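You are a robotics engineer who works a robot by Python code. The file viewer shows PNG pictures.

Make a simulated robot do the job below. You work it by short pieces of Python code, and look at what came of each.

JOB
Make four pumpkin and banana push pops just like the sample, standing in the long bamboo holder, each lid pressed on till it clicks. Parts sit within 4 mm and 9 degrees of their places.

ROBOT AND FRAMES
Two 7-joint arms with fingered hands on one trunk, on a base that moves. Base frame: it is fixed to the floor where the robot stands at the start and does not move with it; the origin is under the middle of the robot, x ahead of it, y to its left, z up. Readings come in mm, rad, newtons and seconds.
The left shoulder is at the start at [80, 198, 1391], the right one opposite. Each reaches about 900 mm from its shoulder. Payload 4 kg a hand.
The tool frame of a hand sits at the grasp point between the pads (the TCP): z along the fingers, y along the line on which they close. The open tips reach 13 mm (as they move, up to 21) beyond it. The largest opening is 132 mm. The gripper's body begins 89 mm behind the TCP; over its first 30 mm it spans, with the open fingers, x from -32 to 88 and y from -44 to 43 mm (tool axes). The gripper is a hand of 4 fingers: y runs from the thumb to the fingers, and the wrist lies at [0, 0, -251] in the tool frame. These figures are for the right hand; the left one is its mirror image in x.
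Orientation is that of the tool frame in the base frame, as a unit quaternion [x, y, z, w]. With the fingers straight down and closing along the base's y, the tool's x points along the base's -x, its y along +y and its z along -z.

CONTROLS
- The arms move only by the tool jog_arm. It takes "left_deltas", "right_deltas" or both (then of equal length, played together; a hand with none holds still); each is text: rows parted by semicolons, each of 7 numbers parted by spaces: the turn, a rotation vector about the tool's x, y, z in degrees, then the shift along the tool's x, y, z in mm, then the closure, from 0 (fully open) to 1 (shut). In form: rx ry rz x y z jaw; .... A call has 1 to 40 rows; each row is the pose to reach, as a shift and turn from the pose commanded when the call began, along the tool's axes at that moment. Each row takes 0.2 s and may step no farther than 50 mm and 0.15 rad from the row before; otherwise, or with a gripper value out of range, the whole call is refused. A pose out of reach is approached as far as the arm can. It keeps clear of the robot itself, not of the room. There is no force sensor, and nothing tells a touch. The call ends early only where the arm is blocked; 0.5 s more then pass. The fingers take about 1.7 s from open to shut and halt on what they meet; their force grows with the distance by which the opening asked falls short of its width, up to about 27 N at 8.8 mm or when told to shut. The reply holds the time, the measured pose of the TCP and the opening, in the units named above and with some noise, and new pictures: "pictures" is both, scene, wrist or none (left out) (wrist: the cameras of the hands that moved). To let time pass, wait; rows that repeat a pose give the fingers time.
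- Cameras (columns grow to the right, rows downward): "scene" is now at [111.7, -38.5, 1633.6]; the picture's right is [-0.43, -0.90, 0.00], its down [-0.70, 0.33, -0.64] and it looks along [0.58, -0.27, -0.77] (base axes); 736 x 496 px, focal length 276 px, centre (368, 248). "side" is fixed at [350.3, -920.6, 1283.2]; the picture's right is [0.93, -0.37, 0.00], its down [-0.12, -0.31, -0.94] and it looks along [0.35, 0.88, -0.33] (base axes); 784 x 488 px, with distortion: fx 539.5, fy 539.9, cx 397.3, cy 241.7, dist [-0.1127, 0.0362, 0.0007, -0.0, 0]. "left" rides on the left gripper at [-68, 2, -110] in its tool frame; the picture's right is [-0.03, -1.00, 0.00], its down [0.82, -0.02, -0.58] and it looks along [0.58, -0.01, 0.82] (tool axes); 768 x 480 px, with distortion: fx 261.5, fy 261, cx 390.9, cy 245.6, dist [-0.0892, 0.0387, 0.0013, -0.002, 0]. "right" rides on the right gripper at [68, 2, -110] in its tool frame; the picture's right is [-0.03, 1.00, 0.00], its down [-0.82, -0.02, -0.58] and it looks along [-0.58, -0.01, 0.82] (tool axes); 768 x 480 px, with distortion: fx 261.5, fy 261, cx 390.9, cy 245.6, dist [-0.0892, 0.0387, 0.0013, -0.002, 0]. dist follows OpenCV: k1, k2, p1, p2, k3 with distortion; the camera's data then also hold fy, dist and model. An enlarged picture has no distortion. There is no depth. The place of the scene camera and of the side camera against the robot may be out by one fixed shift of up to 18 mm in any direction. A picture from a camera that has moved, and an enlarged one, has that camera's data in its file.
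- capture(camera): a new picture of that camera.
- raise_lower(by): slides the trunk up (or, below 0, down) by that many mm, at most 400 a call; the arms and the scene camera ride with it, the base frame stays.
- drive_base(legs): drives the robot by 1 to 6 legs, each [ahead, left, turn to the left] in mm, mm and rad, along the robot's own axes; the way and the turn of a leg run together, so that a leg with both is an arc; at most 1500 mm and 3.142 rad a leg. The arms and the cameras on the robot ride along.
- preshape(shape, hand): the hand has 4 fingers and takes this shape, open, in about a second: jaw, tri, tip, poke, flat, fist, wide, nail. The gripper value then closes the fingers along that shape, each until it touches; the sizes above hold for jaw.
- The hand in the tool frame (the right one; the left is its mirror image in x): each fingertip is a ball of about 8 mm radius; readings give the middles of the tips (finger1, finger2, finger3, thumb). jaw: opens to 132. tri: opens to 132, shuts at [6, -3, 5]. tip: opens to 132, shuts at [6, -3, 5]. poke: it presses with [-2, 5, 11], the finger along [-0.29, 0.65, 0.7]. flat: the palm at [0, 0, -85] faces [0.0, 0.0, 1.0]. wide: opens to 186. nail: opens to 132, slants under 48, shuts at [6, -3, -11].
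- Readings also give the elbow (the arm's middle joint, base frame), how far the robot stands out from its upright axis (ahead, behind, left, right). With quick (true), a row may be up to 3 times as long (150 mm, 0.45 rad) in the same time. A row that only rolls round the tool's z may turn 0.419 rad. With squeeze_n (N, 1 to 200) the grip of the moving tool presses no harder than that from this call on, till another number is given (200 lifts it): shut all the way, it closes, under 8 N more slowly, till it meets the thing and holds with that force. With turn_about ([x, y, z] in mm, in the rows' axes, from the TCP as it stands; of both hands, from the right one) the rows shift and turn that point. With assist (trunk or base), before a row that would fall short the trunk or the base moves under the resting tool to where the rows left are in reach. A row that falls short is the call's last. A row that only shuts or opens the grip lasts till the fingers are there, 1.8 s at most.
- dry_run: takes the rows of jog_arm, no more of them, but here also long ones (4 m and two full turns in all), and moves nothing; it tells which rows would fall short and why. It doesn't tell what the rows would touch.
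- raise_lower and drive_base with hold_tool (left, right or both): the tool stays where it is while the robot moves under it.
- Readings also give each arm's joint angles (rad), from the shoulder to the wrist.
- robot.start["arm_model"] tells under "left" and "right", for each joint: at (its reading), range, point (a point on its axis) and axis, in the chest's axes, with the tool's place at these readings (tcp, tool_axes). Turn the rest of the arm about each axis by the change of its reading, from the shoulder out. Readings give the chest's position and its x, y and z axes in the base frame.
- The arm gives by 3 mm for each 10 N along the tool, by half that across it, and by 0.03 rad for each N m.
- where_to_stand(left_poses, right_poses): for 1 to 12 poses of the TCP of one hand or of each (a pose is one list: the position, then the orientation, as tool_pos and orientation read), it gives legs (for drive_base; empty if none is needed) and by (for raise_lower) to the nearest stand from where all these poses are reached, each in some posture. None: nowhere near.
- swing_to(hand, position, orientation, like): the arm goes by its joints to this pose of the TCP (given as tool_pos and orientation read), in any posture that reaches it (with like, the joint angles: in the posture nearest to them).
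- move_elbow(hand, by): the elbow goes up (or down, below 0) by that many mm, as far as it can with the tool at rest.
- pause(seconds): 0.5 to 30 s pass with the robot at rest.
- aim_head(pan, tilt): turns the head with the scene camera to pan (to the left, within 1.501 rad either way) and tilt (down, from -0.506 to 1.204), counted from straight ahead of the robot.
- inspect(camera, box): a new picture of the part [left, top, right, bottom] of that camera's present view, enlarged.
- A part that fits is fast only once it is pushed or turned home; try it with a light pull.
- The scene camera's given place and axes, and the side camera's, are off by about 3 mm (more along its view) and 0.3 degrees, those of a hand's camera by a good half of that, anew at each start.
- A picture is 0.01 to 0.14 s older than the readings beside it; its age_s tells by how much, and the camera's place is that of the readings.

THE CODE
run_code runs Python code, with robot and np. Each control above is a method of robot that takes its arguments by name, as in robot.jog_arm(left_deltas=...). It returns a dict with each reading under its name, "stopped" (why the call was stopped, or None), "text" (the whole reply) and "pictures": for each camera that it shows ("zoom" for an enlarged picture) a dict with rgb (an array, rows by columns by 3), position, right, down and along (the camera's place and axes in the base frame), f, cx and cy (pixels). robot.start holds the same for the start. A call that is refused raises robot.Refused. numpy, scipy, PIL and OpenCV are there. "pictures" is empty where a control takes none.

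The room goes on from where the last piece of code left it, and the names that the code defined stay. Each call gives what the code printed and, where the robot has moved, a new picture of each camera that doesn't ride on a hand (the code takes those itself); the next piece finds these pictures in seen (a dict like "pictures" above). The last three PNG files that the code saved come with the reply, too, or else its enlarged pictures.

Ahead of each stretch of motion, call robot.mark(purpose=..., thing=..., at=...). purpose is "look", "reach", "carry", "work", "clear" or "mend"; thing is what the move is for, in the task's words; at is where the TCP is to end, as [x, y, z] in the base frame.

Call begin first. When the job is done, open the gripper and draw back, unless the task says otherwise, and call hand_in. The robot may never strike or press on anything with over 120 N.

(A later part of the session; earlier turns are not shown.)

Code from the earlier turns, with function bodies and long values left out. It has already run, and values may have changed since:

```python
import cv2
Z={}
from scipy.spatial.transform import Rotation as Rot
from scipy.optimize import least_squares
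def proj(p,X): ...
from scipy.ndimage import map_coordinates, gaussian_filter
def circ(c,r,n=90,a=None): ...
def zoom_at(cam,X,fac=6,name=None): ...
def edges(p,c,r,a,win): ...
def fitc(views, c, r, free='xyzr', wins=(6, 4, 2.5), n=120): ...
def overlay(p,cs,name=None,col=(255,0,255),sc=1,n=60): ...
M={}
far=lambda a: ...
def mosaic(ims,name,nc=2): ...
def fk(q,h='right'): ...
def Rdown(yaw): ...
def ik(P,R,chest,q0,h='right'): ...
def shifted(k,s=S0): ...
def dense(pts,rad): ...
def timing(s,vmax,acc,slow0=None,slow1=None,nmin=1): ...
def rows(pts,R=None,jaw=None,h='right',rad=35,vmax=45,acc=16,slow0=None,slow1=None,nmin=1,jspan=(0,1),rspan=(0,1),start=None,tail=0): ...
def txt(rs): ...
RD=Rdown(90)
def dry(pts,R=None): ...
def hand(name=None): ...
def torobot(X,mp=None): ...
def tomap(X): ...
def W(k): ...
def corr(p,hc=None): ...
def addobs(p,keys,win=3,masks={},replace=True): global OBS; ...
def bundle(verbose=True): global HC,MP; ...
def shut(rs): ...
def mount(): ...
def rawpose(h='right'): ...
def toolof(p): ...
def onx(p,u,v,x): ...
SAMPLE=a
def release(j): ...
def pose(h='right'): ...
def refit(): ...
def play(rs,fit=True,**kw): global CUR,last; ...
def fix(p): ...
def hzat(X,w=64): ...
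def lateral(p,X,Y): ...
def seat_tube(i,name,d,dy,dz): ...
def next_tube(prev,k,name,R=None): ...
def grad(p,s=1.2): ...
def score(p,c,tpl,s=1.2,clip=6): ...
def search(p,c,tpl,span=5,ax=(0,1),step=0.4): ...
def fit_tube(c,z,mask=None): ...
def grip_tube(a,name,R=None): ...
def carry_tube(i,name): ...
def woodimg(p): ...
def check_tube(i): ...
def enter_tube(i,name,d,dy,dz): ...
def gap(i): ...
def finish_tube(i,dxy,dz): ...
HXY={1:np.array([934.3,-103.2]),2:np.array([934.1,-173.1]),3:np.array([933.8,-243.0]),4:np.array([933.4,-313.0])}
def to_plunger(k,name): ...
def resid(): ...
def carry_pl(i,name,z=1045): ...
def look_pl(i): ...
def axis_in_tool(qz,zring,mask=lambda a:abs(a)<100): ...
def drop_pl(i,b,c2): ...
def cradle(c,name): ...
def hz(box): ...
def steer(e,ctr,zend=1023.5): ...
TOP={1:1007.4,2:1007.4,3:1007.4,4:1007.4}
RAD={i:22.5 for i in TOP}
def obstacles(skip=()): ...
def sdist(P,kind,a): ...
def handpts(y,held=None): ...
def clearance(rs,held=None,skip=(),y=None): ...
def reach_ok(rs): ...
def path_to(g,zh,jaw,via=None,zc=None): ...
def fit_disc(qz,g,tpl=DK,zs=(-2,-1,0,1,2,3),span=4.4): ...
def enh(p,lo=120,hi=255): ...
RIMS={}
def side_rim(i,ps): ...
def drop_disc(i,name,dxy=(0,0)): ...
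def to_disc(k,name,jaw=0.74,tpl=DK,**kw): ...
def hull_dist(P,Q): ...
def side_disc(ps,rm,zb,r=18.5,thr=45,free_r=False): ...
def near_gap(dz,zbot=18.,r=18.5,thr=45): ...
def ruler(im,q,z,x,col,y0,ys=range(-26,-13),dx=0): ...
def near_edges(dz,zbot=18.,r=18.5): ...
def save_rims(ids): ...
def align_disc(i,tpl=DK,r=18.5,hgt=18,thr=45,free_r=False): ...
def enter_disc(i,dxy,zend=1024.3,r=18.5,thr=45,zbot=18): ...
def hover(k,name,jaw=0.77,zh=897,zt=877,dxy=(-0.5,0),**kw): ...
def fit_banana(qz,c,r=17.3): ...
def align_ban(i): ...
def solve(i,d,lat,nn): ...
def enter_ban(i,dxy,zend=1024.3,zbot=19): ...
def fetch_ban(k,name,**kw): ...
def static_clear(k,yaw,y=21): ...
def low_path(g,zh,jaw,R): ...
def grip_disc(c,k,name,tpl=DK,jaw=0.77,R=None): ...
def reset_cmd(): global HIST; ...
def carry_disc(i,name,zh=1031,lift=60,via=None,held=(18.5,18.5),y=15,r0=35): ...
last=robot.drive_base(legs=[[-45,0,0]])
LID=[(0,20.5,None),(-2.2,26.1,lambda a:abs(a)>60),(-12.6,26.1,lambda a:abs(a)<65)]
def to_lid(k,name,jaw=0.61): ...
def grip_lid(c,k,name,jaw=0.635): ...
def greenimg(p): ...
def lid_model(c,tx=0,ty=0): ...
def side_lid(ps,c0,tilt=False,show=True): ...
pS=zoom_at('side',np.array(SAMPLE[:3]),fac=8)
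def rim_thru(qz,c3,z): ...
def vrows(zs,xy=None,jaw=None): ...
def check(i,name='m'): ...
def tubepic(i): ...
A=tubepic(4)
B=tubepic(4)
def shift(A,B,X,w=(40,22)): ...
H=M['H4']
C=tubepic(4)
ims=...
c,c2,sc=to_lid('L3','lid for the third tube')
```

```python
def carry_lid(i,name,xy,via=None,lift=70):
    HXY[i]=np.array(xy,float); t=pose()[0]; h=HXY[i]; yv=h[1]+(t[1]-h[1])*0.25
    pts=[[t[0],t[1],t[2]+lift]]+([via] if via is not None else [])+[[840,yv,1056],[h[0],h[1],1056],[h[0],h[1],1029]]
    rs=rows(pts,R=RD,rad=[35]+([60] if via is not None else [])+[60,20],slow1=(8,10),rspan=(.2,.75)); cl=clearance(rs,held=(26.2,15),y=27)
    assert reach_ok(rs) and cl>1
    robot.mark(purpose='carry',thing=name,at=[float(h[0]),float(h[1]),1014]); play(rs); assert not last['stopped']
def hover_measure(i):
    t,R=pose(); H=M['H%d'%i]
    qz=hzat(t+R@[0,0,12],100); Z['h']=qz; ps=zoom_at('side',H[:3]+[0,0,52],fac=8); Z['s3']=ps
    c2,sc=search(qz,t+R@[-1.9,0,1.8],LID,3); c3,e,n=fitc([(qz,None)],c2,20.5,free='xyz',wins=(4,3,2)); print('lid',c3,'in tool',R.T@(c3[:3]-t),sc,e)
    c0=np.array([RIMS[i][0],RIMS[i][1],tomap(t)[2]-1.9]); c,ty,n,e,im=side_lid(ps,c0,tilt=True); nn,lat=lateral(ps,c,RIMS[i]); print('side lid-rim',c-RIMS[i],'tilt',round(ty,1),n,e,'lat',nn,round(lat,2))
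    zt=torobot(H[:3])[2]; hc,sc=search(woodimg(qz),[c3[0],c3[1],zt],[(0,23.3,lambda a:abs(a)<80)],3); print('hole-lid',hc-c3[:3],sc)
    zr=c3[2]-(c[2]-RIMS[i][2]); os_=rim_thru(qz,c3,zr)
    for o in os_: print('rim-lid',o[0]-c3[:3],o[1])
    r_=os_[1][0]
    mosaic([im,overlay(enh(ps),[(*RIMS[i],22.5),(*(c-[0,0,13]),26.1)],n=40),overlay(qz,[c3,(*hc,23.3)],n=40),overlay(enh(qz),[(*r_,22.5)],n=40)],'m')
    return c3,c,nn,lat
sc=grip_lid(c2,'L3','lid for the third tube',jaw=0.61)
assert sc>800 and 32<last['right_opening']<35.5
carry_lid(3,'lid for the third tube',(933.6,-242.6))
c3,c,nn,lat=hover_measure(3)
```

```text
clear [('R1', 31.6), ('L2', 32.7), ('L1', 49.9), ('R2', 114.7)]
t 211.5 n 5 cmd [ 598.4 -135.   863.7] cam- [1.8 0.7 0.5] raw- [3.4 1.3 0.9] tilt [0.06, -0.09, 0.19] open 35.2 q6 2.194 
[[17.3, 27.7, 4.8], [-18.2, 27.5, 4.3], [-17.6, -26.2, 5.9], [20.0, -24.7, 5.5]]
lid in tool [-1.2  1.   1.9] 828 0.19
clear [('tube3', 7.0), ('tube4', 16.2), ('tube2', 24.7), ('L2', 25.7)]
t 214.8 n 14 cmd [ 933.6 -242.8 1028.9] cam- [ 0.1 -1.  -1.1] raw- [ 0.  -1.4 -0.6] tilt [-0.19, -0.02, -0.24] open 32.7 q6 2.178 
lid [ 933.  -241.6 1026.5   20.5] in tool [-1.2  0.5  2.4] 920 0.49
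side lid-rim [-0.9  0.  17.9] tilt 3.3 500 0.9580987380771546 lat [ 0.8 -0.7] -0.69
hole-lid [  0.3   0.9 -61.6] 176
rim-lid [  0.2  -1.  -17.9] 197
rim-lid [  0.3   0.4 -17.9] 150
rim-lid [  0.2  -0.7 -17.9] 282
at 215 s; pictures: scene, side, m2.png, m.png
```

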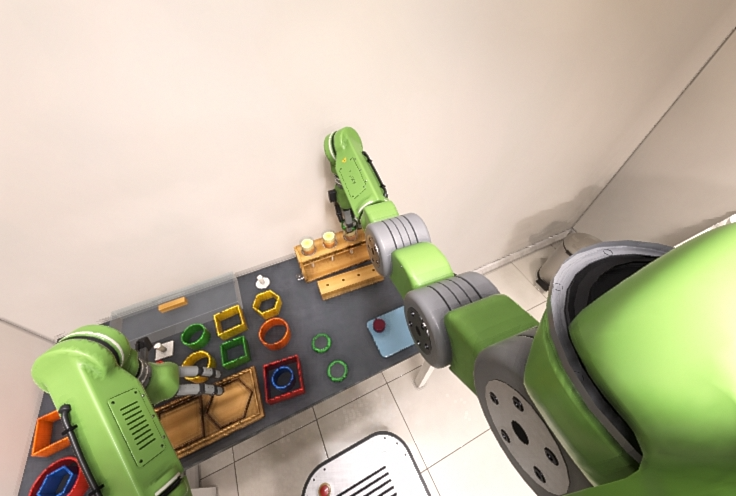

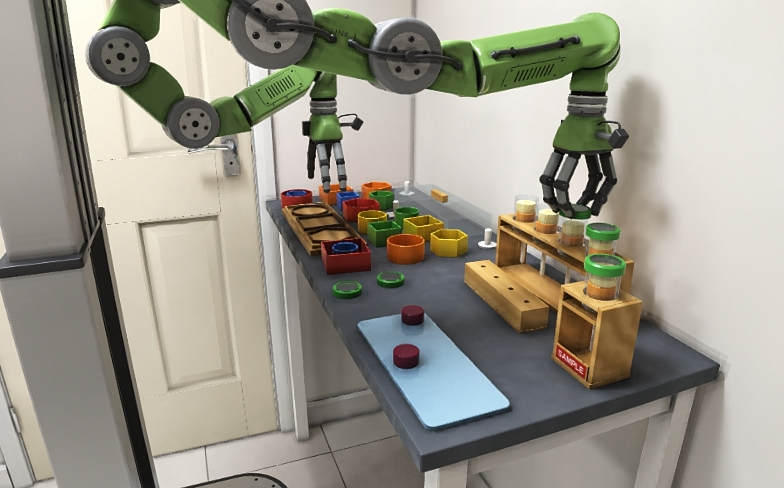

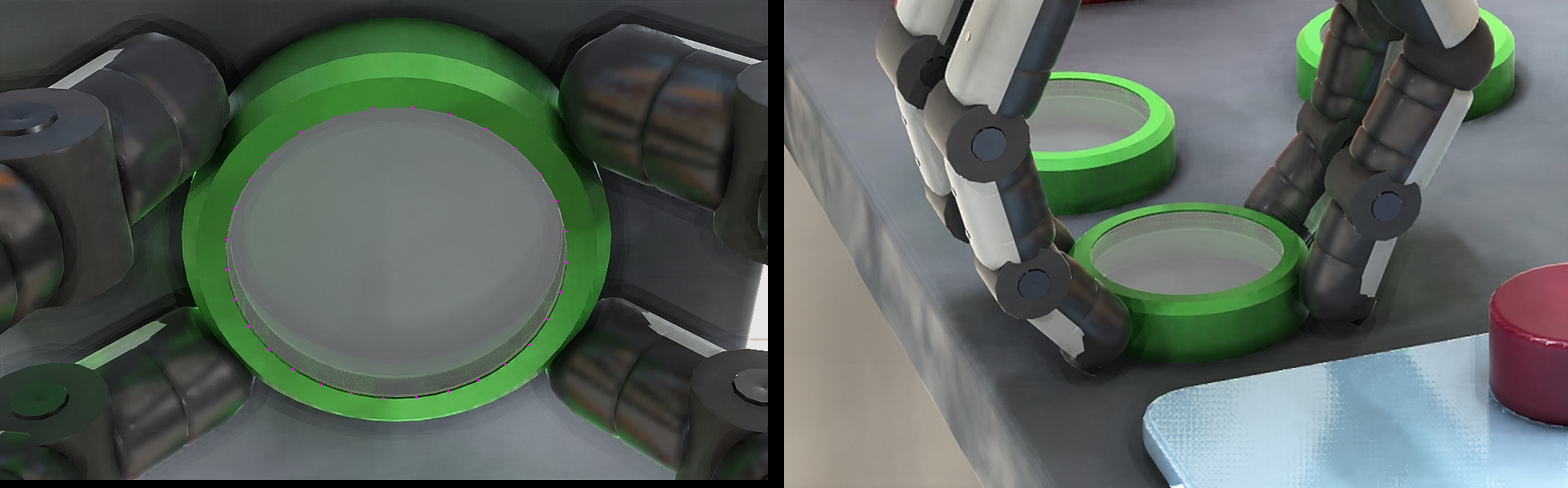

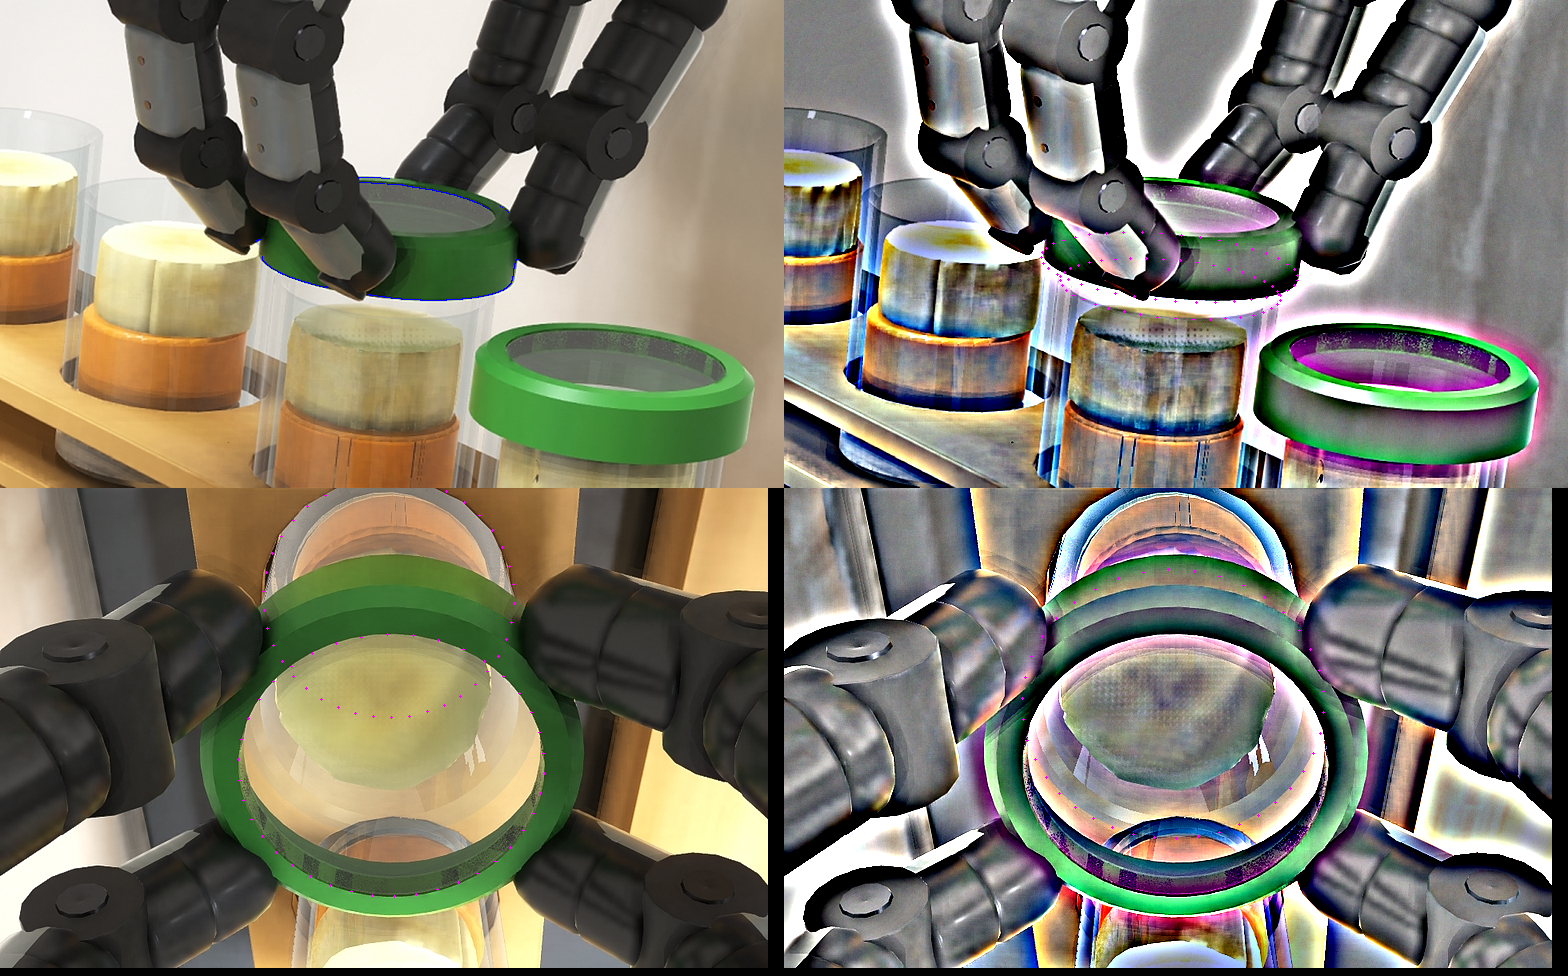

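```python
def side_lid(ps,c0,tilt=False,lum=135):
    g=gaussian_filter(ps['rgb'].astype(float),(0.6,0.6,0)); w=(g[...,1]-np.maximum(g[...,0],g[...,2]))/np.maximum(g[...,1],15)
    m=(w>0.12).astype(np.uint8); bg=((w<0.08)&(g[...,0]>lum+15)).astype(np.uint8); near=cv2.dilate(bg,np.ones((5,5),np.uint8))
    e=(m>0)&(cv2.erode(m,np.ones((3,3),np.uint8))==0)&(near>0); Q=np.argwhere(e)[:,::-1].astype(float)
    def model(x): return proj(ps,lid_model(np.array([c0[0]+x[0],c0[1],c0[2]+x[1]]),x[3] if tilt else 0,x[2] if tilt else 0))
    x=np.zeros(4)
    for win in(14,6,3):
        Qs=Q[abs(hull_dist(model(x),Q))<win]
        o=least_squares(lambda x:np.r_[hull_dist(model(x),Qs)+0.0,0.3*x[2:]],x,loss='soft_l1'); x=o.x
    c=np.array([c0[0]+x[0],c0[1],c0[2]+x[1]]); im=ps['rgb'].copy()
    for u,v in Qs: im[int(v),int(u)]=(0,0,255)
    side_lid.tilt=x[[3,2]]
    return c,x[2],len(Qs),float(np.median(abs(o.fun))),im
ps=Z['s3']; c0=np.array([RIMS[3][0],RIMS[3][1],tomap(pose()[0])[2]-2.4])
for tl in(False,True):
    o=side_lid(ps,c0,tilt=tl); print(o[0]-RIMS[3],o[1:4],side_lid.tilt,lateral(ps,o[0],RIMS[3])[1])
p4=zoom_at('side',RIMS[4],fac=8); o4=side_lid(p4,RIMS[4]+[0,0,5],tilt=True); print('lid4',o4[0]-M['H4'][:3],side_lid.tilt,o4[2:4])
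oS=side_lid(pS,np.array(SAMPLE[:3]),tilt=True); print('sample',oS[0],side_lid.tilt,oS[2:4])
def lid5(q,c3):
    x=np.r_[c3[:3],0,0]; a=np.linspace(0,2*np.pi,120,endpoint=False); near=np.abs((np.degrees(a-np.arctan2(q['position'][1]-c3[1],q['position'][0]-c3[0]))+180)%360-180)
    D=[]
    for dz,r,m in((0,20.5,near>=0),(-2.2,26.1,(near>60)&(near<110)|(near>150)),(-12.8,26.1,near<35),(0,23.9,near<60)):
        E,N,ok=edges(q,c3[:3]+[0,0,dz],r,a[m],3); D.append((dz,r,a[m][ok],E[ok],N[ok]))
    def f(x):
        Rr=Rot.from_rotvec([x[3],x[4],0],degrees=True)
        return np.concatenate([((proj(q,x[:3]+Rr.apply(circ(np.array([0,0,dz]),r,a=aa)))-E)*N).sum(1) for dz,r,aa,E,N in D if len(aa)])
    o=least_squares(f,x,loss='cauchy',f_scale=0.6); return o.x,np.median(abs(o.fun))
print('hand 5dof',lid5(Z['h'],c3))
mosaic([o[4],o4[4]],'m')
```

```text
[-0.5  0.  18.4] (np.float64(0.0), 385, 1.4211634797881914) [0. 0.] -0.3516962059635425
[-0.7  0.  18.4] (np.float64(1.500933750056163), 400, 0.38297477519907375) [0.3 1.5] -0.501946437770974
lid4 [-1.5  0.  48. ] [-0.1  0.1] (628, 0.4023099532321832)
sample [ 842.2 -419.9 1029. ] [ 0.2 -0.2] (400, 0.33508935349161106)
hand 5dof (array([ 933.1, -241.5, 1026.2,    0.7,    0.9]), np.float64(0.26400172971266883))
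at 215 s; pictures: m.png
```

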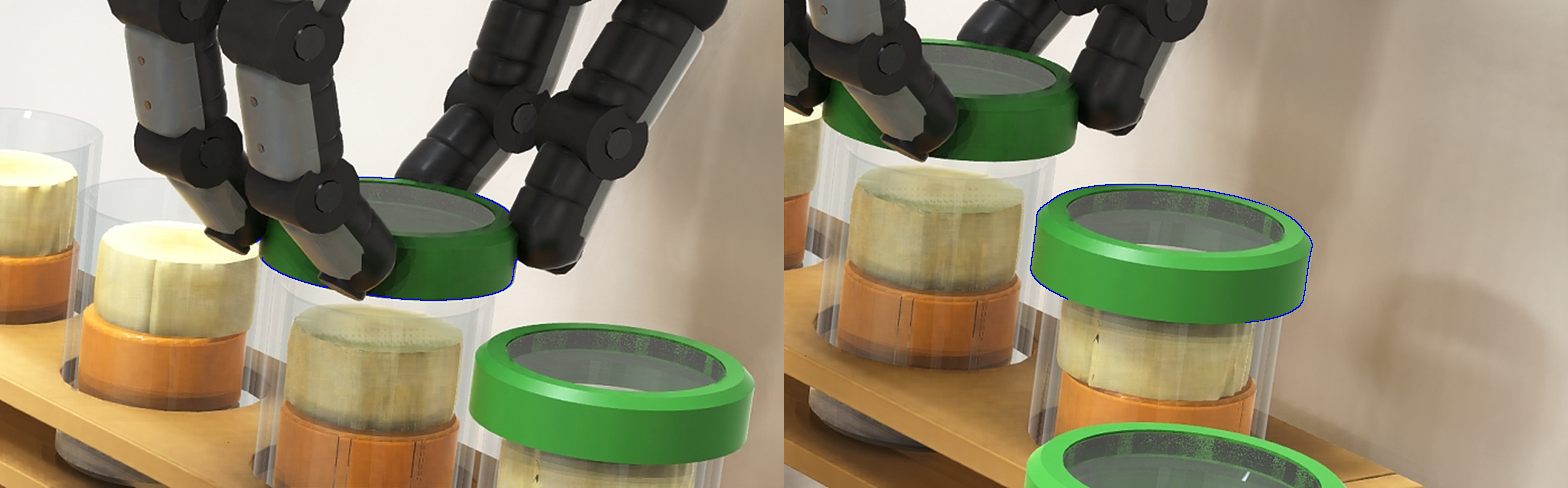

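```python
def press_lid(i,e,tilt,over,name):
    # over: lid top above rim now; tilt: lid lean about base x,y (deg)
    t,R=pose(); xy=t[:2]+np.array(e)+[-0.2,0.2]; HXY[i]=xy.copy(); zs=t[2]-(over-5.0)
    rv=R.T@np.array([-tilt[0],-tilt[1],0.])
    zz=[zs+(over-5)*0.8,zs+8.5,zs+5.5,zs+2.5,zs-0.5,zs-3.5,zs-6.5,zs-9]
    rs=vrows(zz,xy=xy)
    for r in rs: r[:3]=rv
    robot.mark(purpose='work',thing=name,at=[*xy.tolist(),float(zs-9)])
    play(rs,fit=False,squeeze_n=22); return zs
zs=press_lid(3,(0.5,0.3),(0.4,1.1),18.4,'press the lid on the third tube till it clicks'); print(zs)
check(3)
```

```text
t 216.6 n 8 cmd [ 933.9 -242.3 1006.5] cam- [-0.5 -0.6  7.4] raw- [-0.2  0.2  8.7] tilt [-0.64, -1.38, -0.16] open 32.6 q6 2.112 
1015.4776610018656
side: lid top over holder 47.4 (sample 47.2), over rim 5.0, dx -0.5, tilt 0.3, n 209
lid in tool [-1.1  0.8  1.7] 930 0.24
at 217 s; pictures: scene, side, m.png
```

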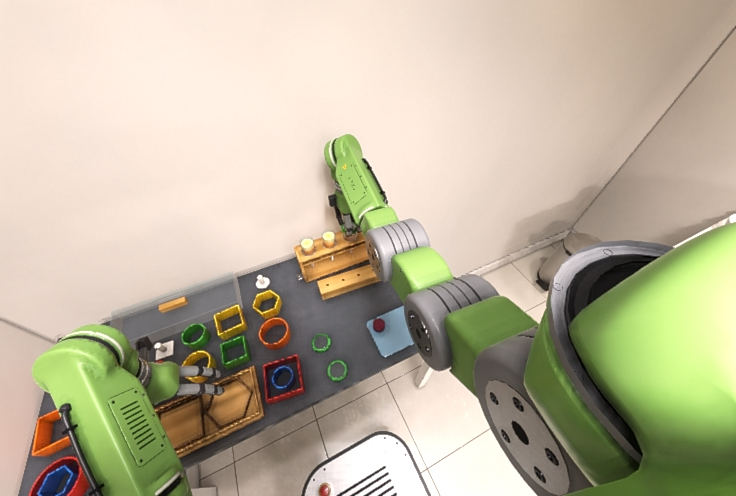

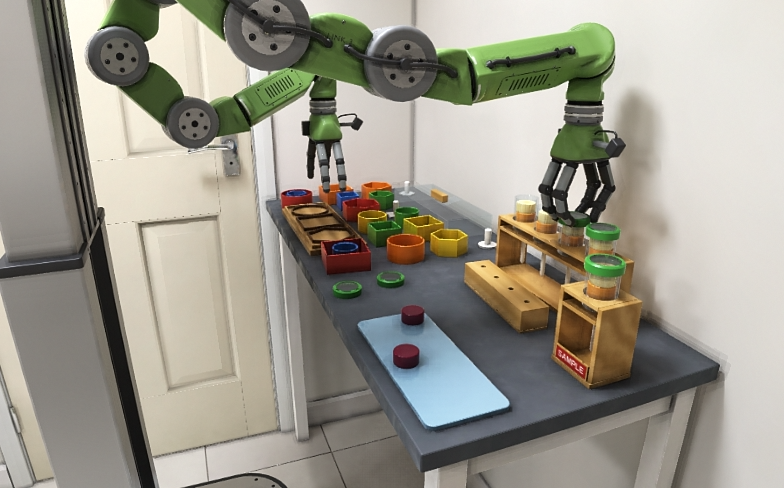

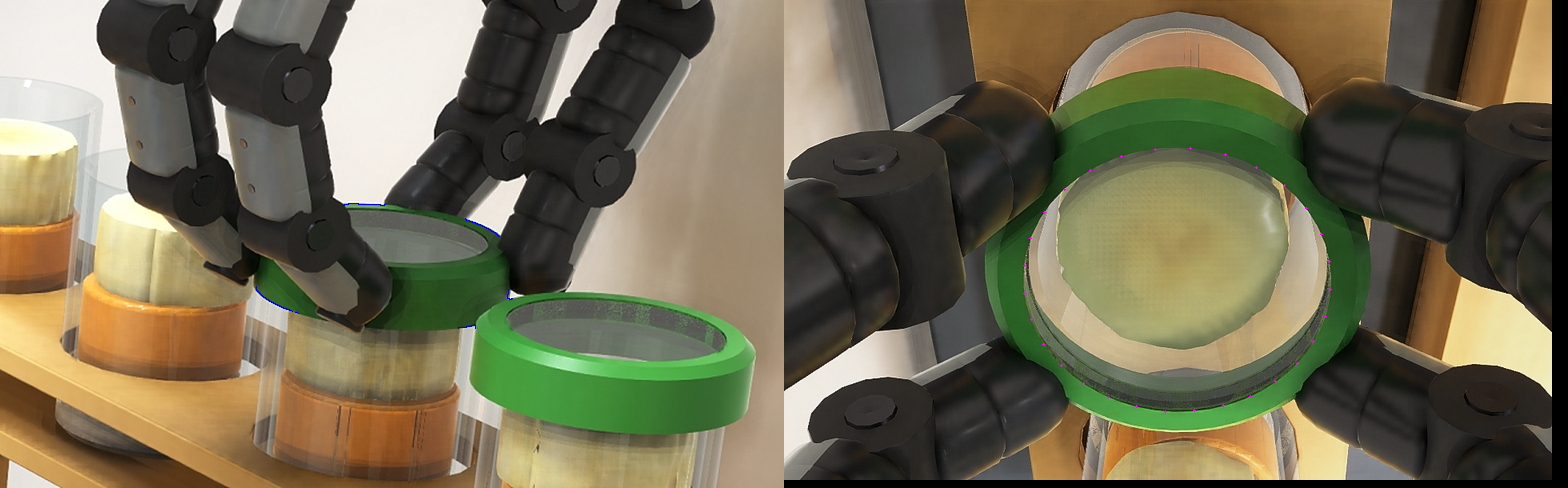

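```python
def pull_and_release(i,zs,nm):
    A=tubepic(i); H=M['H%d'%i]
    robot.mark(purpose='work',thing='light pull on the lid of the %s tube'%nm,at=[*HXY[i].tolist(),float(zs+3)])
    play(vrows([zs-3.5,zs,zs+3]),fit=False)
    B=tubepic(i); s=shift(A,B,H[:3]+[-13,-13,19]); print('filling rose by',s); check(i,'m2')
    if not(s[0]>2 and s[2]>0.8):
        mosaic([A['rgb'],B['rgb']],'m'); print('NOT FAST?'); return False
    robot.mark(purpose='carry',thing='%s push pop back on its seat in the holder'%nm,at=[*HXY[i].tolist(),float(zs-1)])
    play(vrows([zs+0.7,zs-1.1]),fit=False)
    robot.mark(purpose='clear',thing='lid on the %s tube'%nm,at=[*HXY[i].tolist(),float(zs-1)])
    release(0.61); TOP[i]=1012.3; RAD[i]=26.2
    C=tubepic(i); print('filling vs pressed state',shift(A,C,H[:3]+[-13,-13,19])); check(i,'m2'); mosaic([A['rgb'],B['rgb'],C['rgb']],'m'); return True
pull_and_release(3,zs-0.4,'third')
```

```text
t 218.2 n 3 cmd [ 933.9 -242.3 1018.1] cam- [-0.6 -0.3  0.4] raw- [-0.5 -0.7  0.4] tilt [-0.55, -1.04, -0.15] open 32.3 q6 2.15 
filling rose by (np.float64(2.9), np.float64(0.0), 0.97)
side: lid top over holder 50.6 (sample 47.2), over rim 8.2, dx -1.3, tilt 0.4, n 246
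lid in tool [-1.3  0.7  2.4] 912 0.24
t 219.1 n 2 cmd [ 933.9 -242.3 1014. ] cam- [-0.9 -0.6  1.2] raw- [-0.9 -0.5  0.9] tilt [-0.52, -1.06, -0.17] open 32.3 q6 2.136 
t 220.5 n 1 cmd [ 933.8 -242.4 1014. ] cam- [-0.9 -0.8  0.1] raw- [0.3 0.8 0.9] tilt [-0.55, -0.99, -0.18] open 53.2 q6 2.136 
filling vs pressed state (np.float64(0.0), np.float64(-0.6), 0.97)
side: lid top over holder 47.6 (sample 47.2), over rim 5.2, dx -1.6, tilt -0.0, n 253
lid in tool [-0.3  0.6  1.2] 1089 0.25
at 221 s; pictures: scene, side, m2.png, m.png
```

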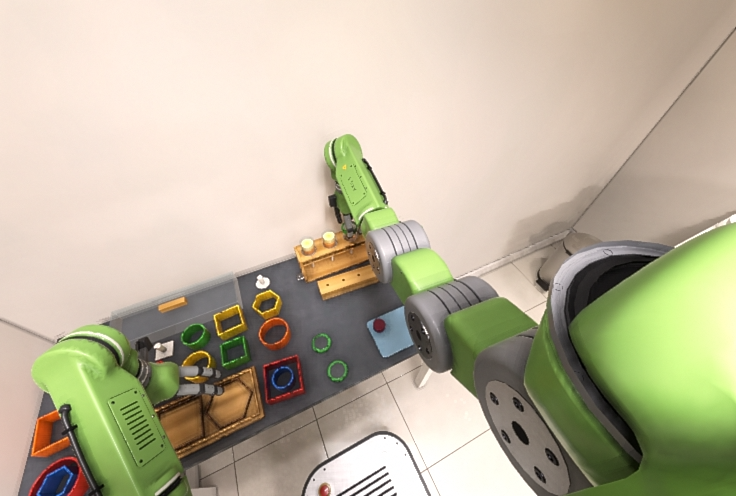

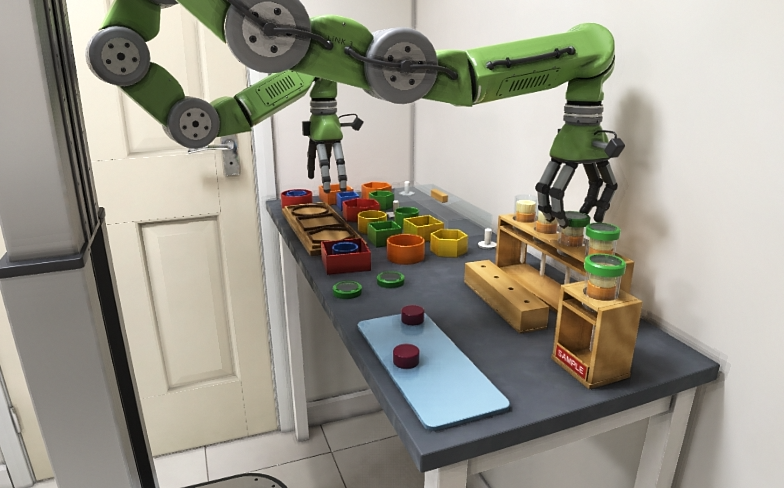

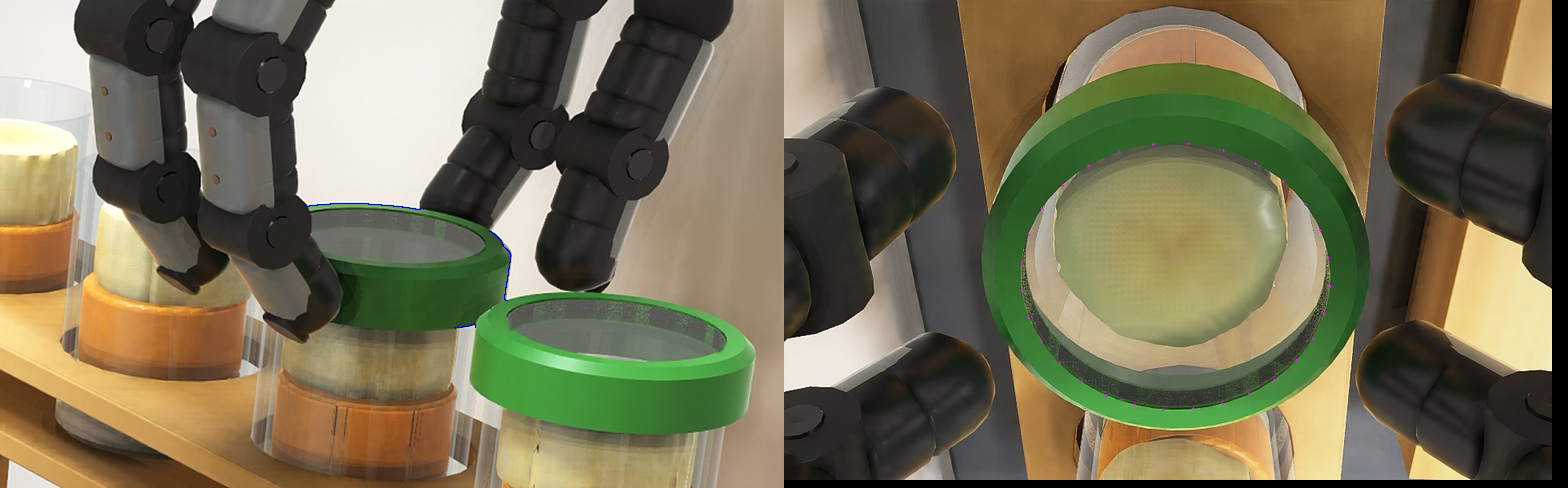

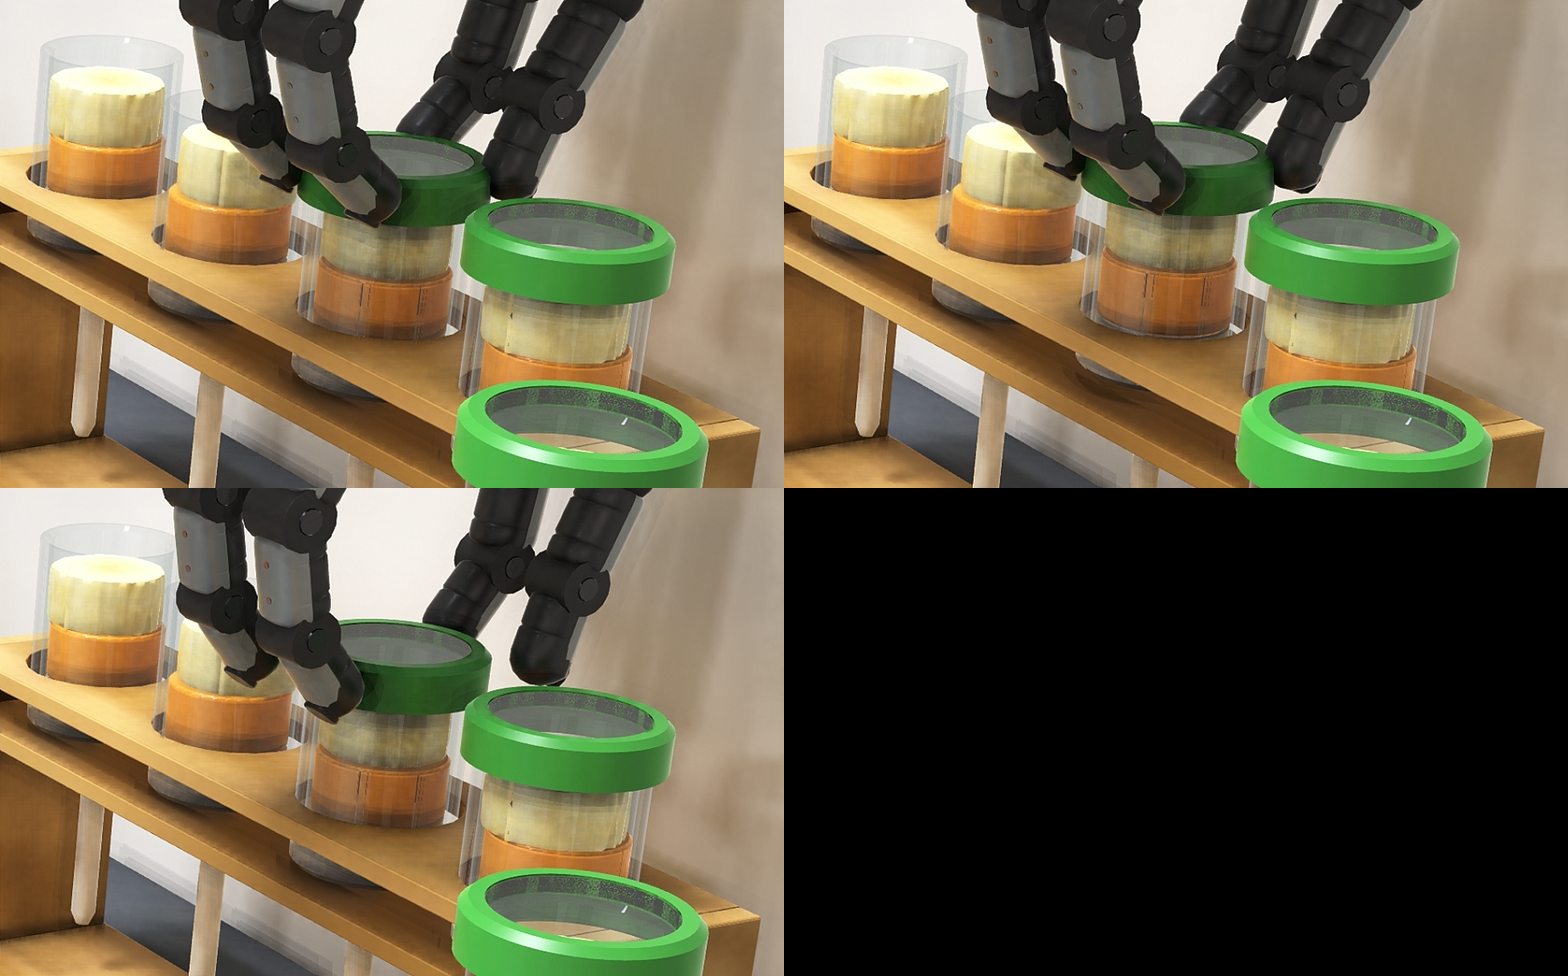

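```python
def to_lid(k,name,jaw=0.61,off=(-1.5,0,0.5)):
    g=W(k)[:3]+off; rs=path_to(g+[0,-1,0],884,jaw,zc=925); cl=clearance(rs); assert reach_ok(rs) and cl>0.5
    robot.mark(purpose='reach',thing=name,at=[float(g[0]),float(g[1]),864]); play(rs); assert not last['stopped']
    qz=hzat(g+[0,0,-3],85); c,sc=fit_disc(qz,g,LID,zs=(-2,-1,0,1,2,3))
    c2,e,n=fitc([(qz,None)],c,20.5,free='xyz',wins=(3,2)); print('refined',c2,e,'resid',resid())
    ps=zoom_at('side',M[k][:3]+[0,0,10],fac=8)
    mosaic([overlay(qz,[c2,(*(c2[:3]-[0,0,12.6]),26.1)],n=24),ps['rgb']],'m3'); return c,c2[:3],sc
c,c2,sc=to_lid('L2','lid for the second tube'); print(c,c2,sc)
```

```text
clear [('tube3', 3.0), ('L2', 10.7), ('tube2', 19.7), ('tube4', 25.8)]
t 223.5 n 13 cmd [593.3 -58.4 883.9] cam- [ 0.6 -0.8  0.7] raw- [ 1.2 -0.5 -0.7] tilt [-0.13, -0.27, 0.16] open 52.7 q6 2.272 
disc [593.2 -55.6 862. ] [997, 1098, 1098, 1044, 726, 629]
refined [593.3 -55.9 862.1  20.5] 0.19 resid [ 0.9 -0.7 -0. ]
[593.2 -55.6 862. ] [593.3 -55.9 862.1] 1098
at 224 s; pictures: scene, side, m3.png
```

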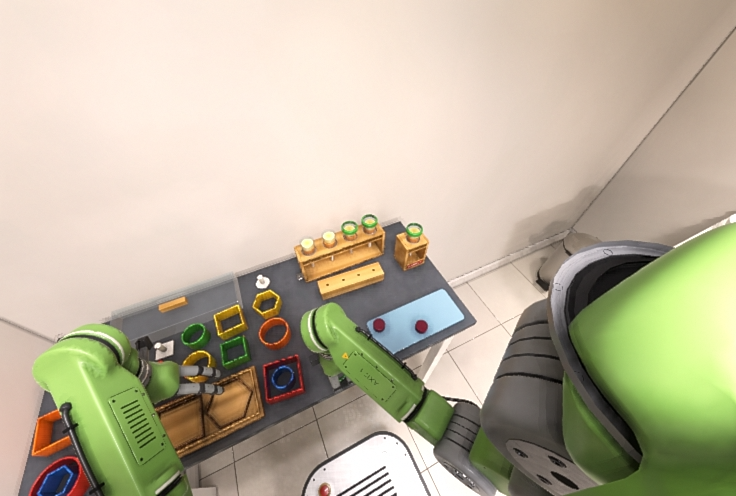

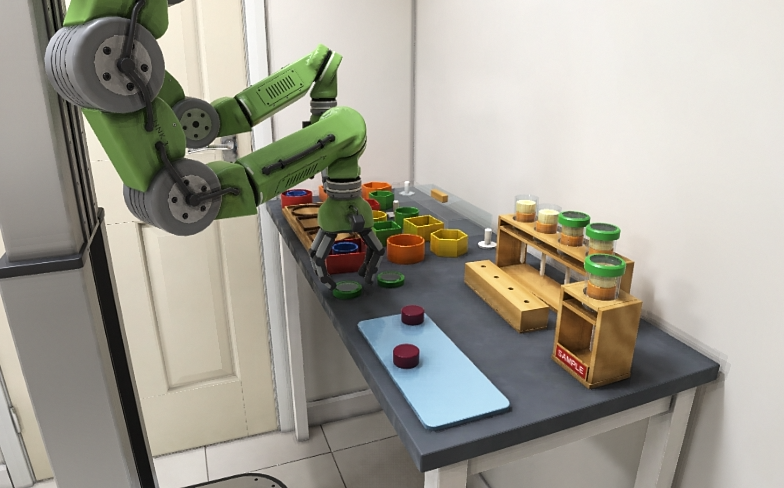

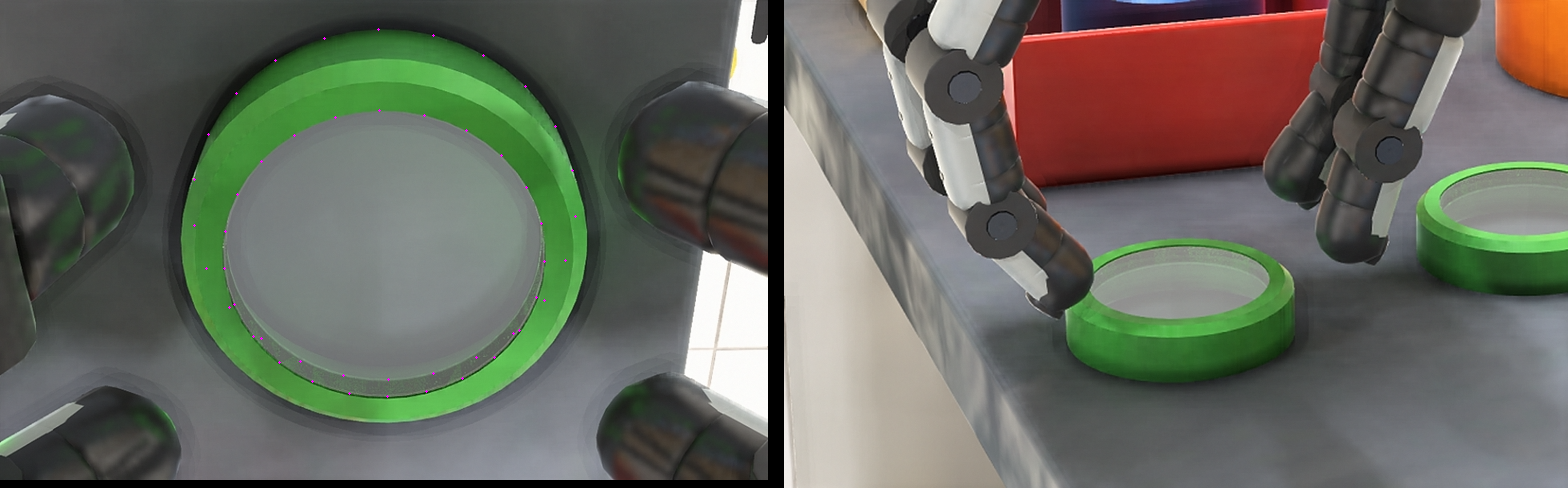

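```python
cc=c2.copy(); cc[2]=863.4; cc[0]-=0.4
sc=grip_lid(cc,'L2','lid for the second tube',jaw=0.61)
assert sc>750 and 32<last['right_opening']<36
carry_lid(2,'lid for the second tube',(933.3,-172.5))
c3,c,nn,lat=hover_measure(2); print('side tilt',side_lid.tilt,'hand 5dof',lid5(Z['h'],c3))
```

```text
clear [('L1', 12.7), ('redbox', 47.0), ('orangering', 85.7), ('R1', 108.3)]
t 226.0 n 5 cmd [593.1 -57.6 864.2] cam- [-0.5 -0.6 -0.6] raw- [-1.6 -0.3  1.3] tilt [-0.12, -0.12, 0.06] open 35.1 q6 2.19 
[[17.9, 25.8, 4.9], [-18.4, 27.5, 4.1], [-18.8, -25.6, 4.6], [19.0, -23.6, 5.6]]
lid in tool [-1.8  0.7  2.3] 937 0.23
clear [('tube2', 7.0), ('tube3', 16.0), ('L1', 18.7), ('tube1', 23.4)]
t 229.2 n 14 cmd [ 933.4 -172.2 1029.2] cam- [0.3 0.9 1.4] raw- [1.2 2.  1.4] tilt [-0.13, -0.09, 0.15] open 34.9 q6 2.197 
lid [ 932.9 -170.7 1027.5   20.5] in tool [-1.5  0.5  1.7] 954 0.26
side lid-rim [-2.8  0.  21.1] tilt 1.0 387 0.3299230947945091 lat [ 0.8 -0.6] -2.22
hole-lid [  0.4  -2.3 -62.6] 133
rim-lid [  2.3   0.2 -21.1] 158
rim-lid [  0.   -2.1 -21.1] 150
rim-lid [  0.1  -2.9 -21.1] 262
side tilt [0.4 1. ] hand 5dof (array([ 932.9, -170.5, 1027. ,    0.8,    0.3]), np.float64(0.25725460550590956))
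at 229 s; pictures: scene, side, m2.png, m.png
```

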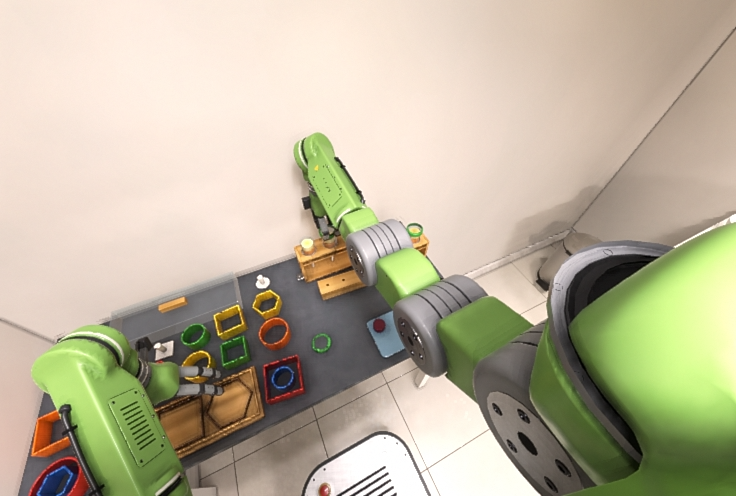

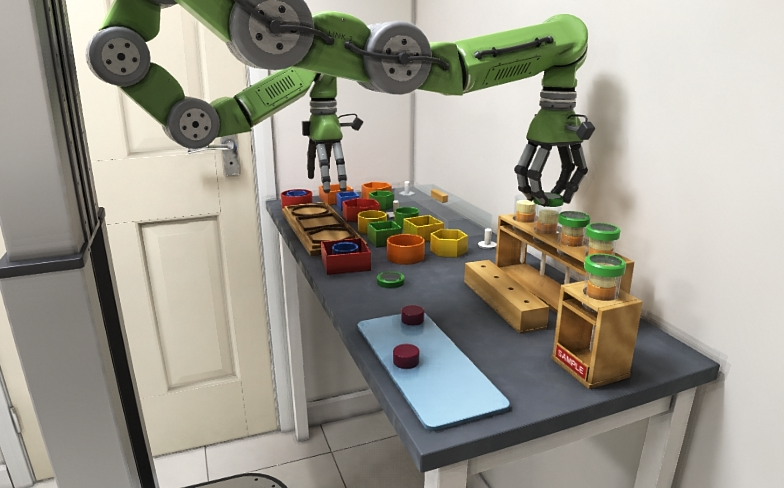

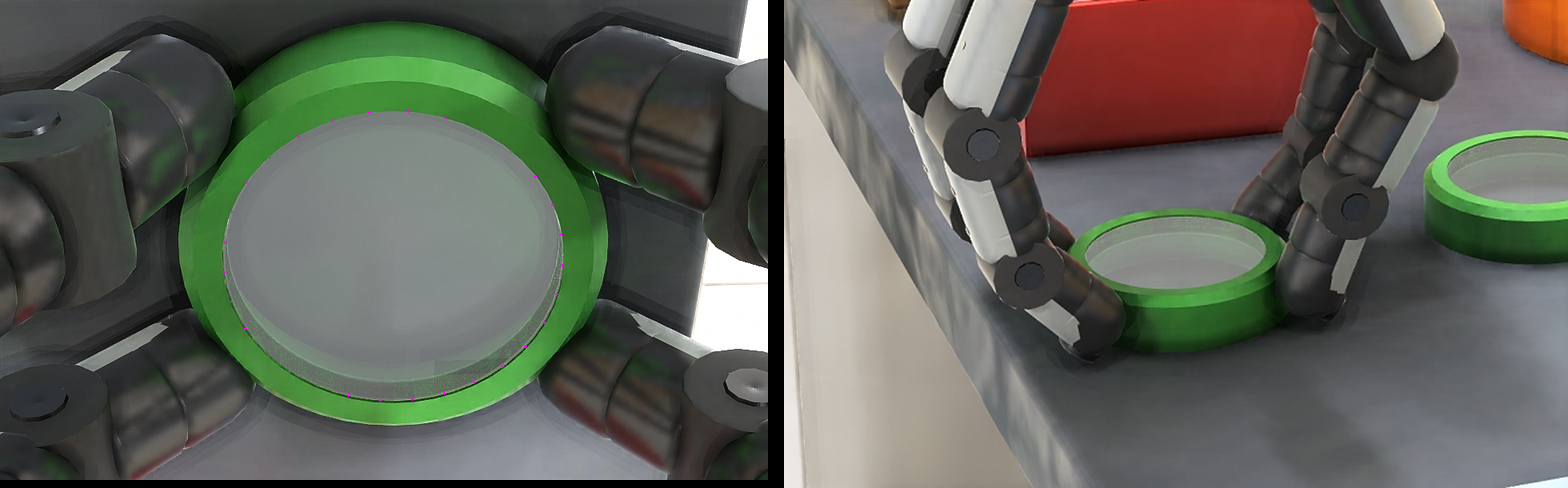

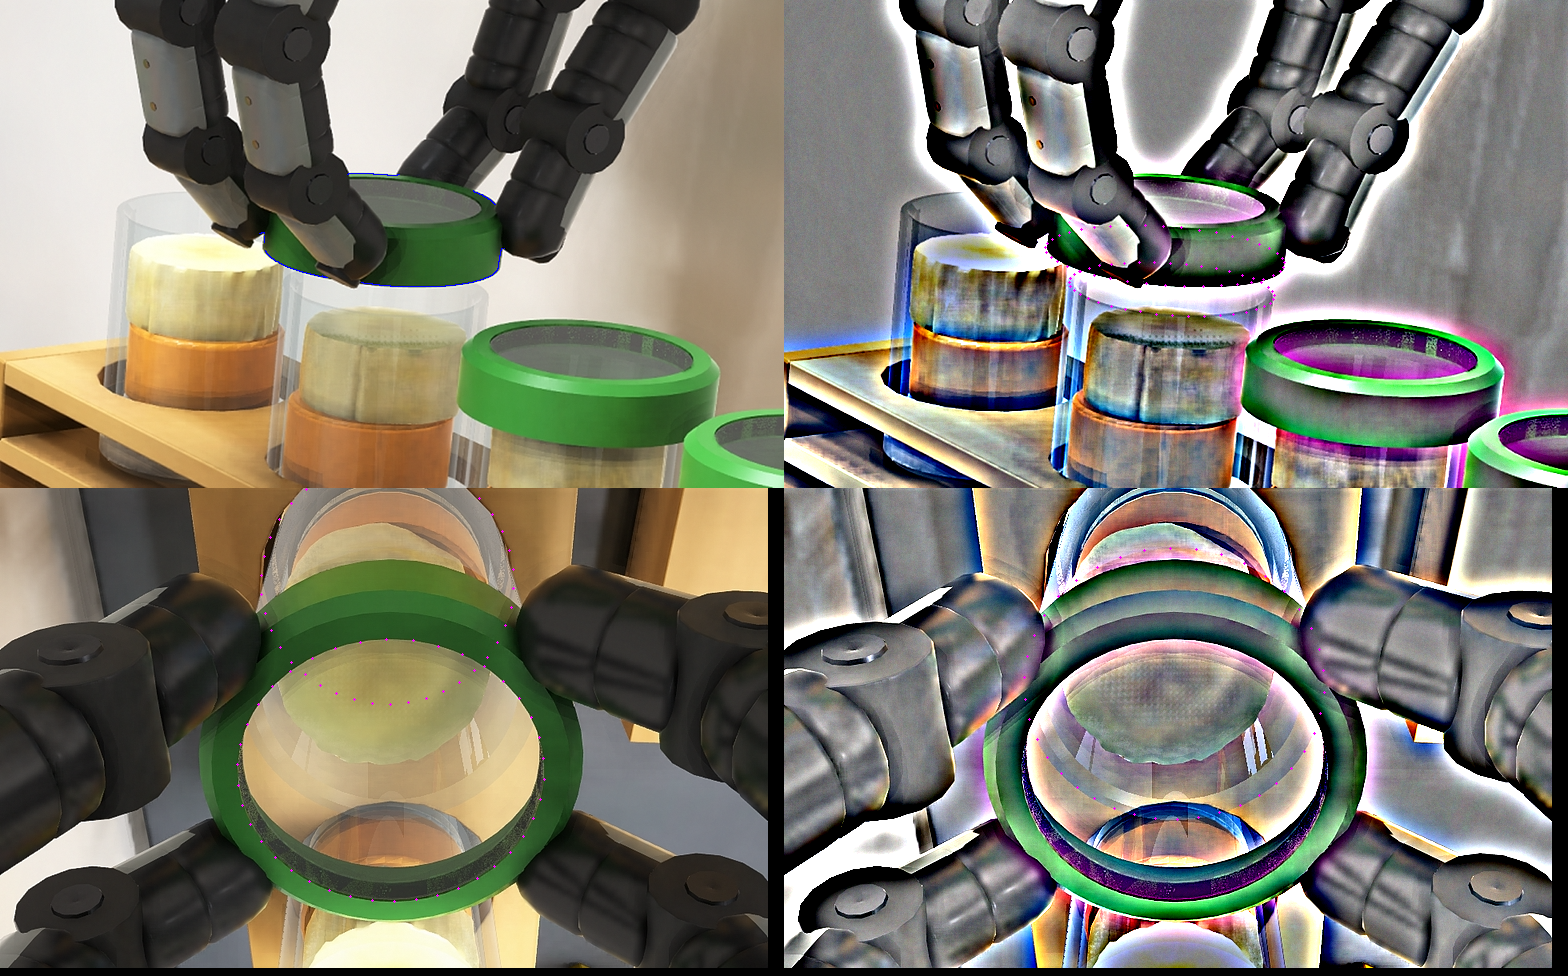

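```python
zs=press_lid(2,(0.4,-2.6),(0.4,0.6),20.5,'press the lid on the second tube till it clicks'); print(zs)
check(2)
```

```text
t 231.0 n 8 cmd [ 933.6 -174.6 1004.7] cam- [-0.4  0.8  9.4] raw- [0.5 0.9 9.4] tilt [-0.23, -0.9, 0.07] open 34.3 q6 2.121 
1013.7010641659567
side: lid top over holder 47.2 (sample 47.2), over rim 4.6, dx 0.4, tilt 0.3, n 152
lid in tool [-1.7  0.4  1.2] 956 0.01
at 231 s; pictures: scene, side, m.png
```

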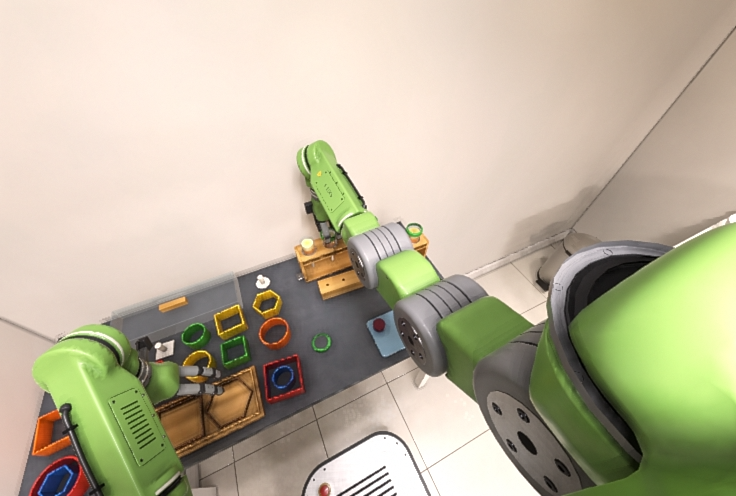

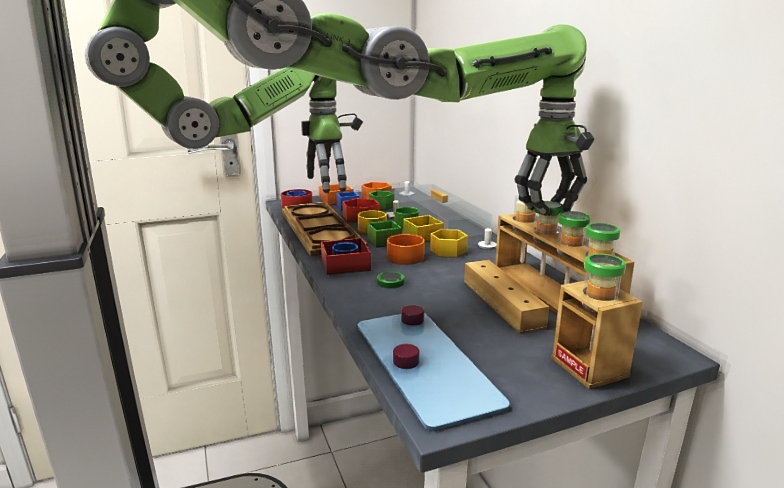

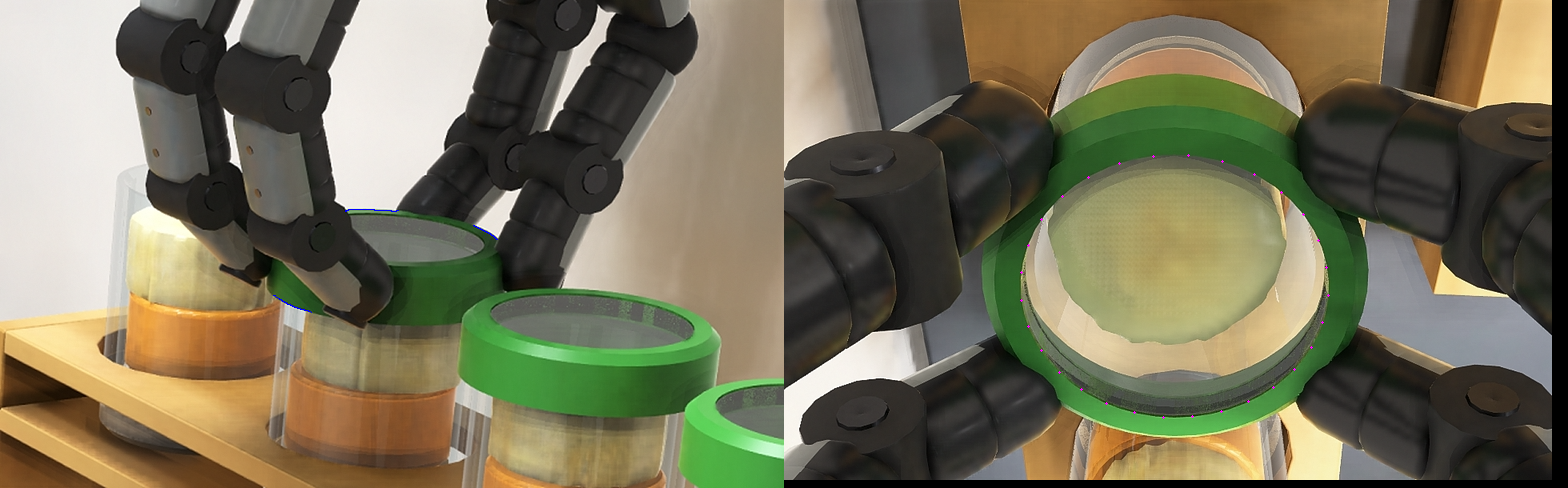

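```python
pull_and_release(2,zs-0.3,'second')
```

```text
t 231.9 n 3 cmd [ 933.6 -174.6 1016.4] cam- [-0.6  0.2  0.2] raw- [ 0.4 -1.1 -0.2] tilt [-0.18, -0.49, 0.18] open 34.0 q6 2.157 
filling rose by (np.float64(0.0), np.float64(0.3), 0.97)
side: lid top over holder 47.3 (sample 47.2), over rim 4.7, dx 0.5, tilt 0.1, n 160
lid in tool [-1.7  0.4  1.9] 926 0.25
NOT FAST?
at 232 s; pictures: scene, side, m2.png, m.png
```

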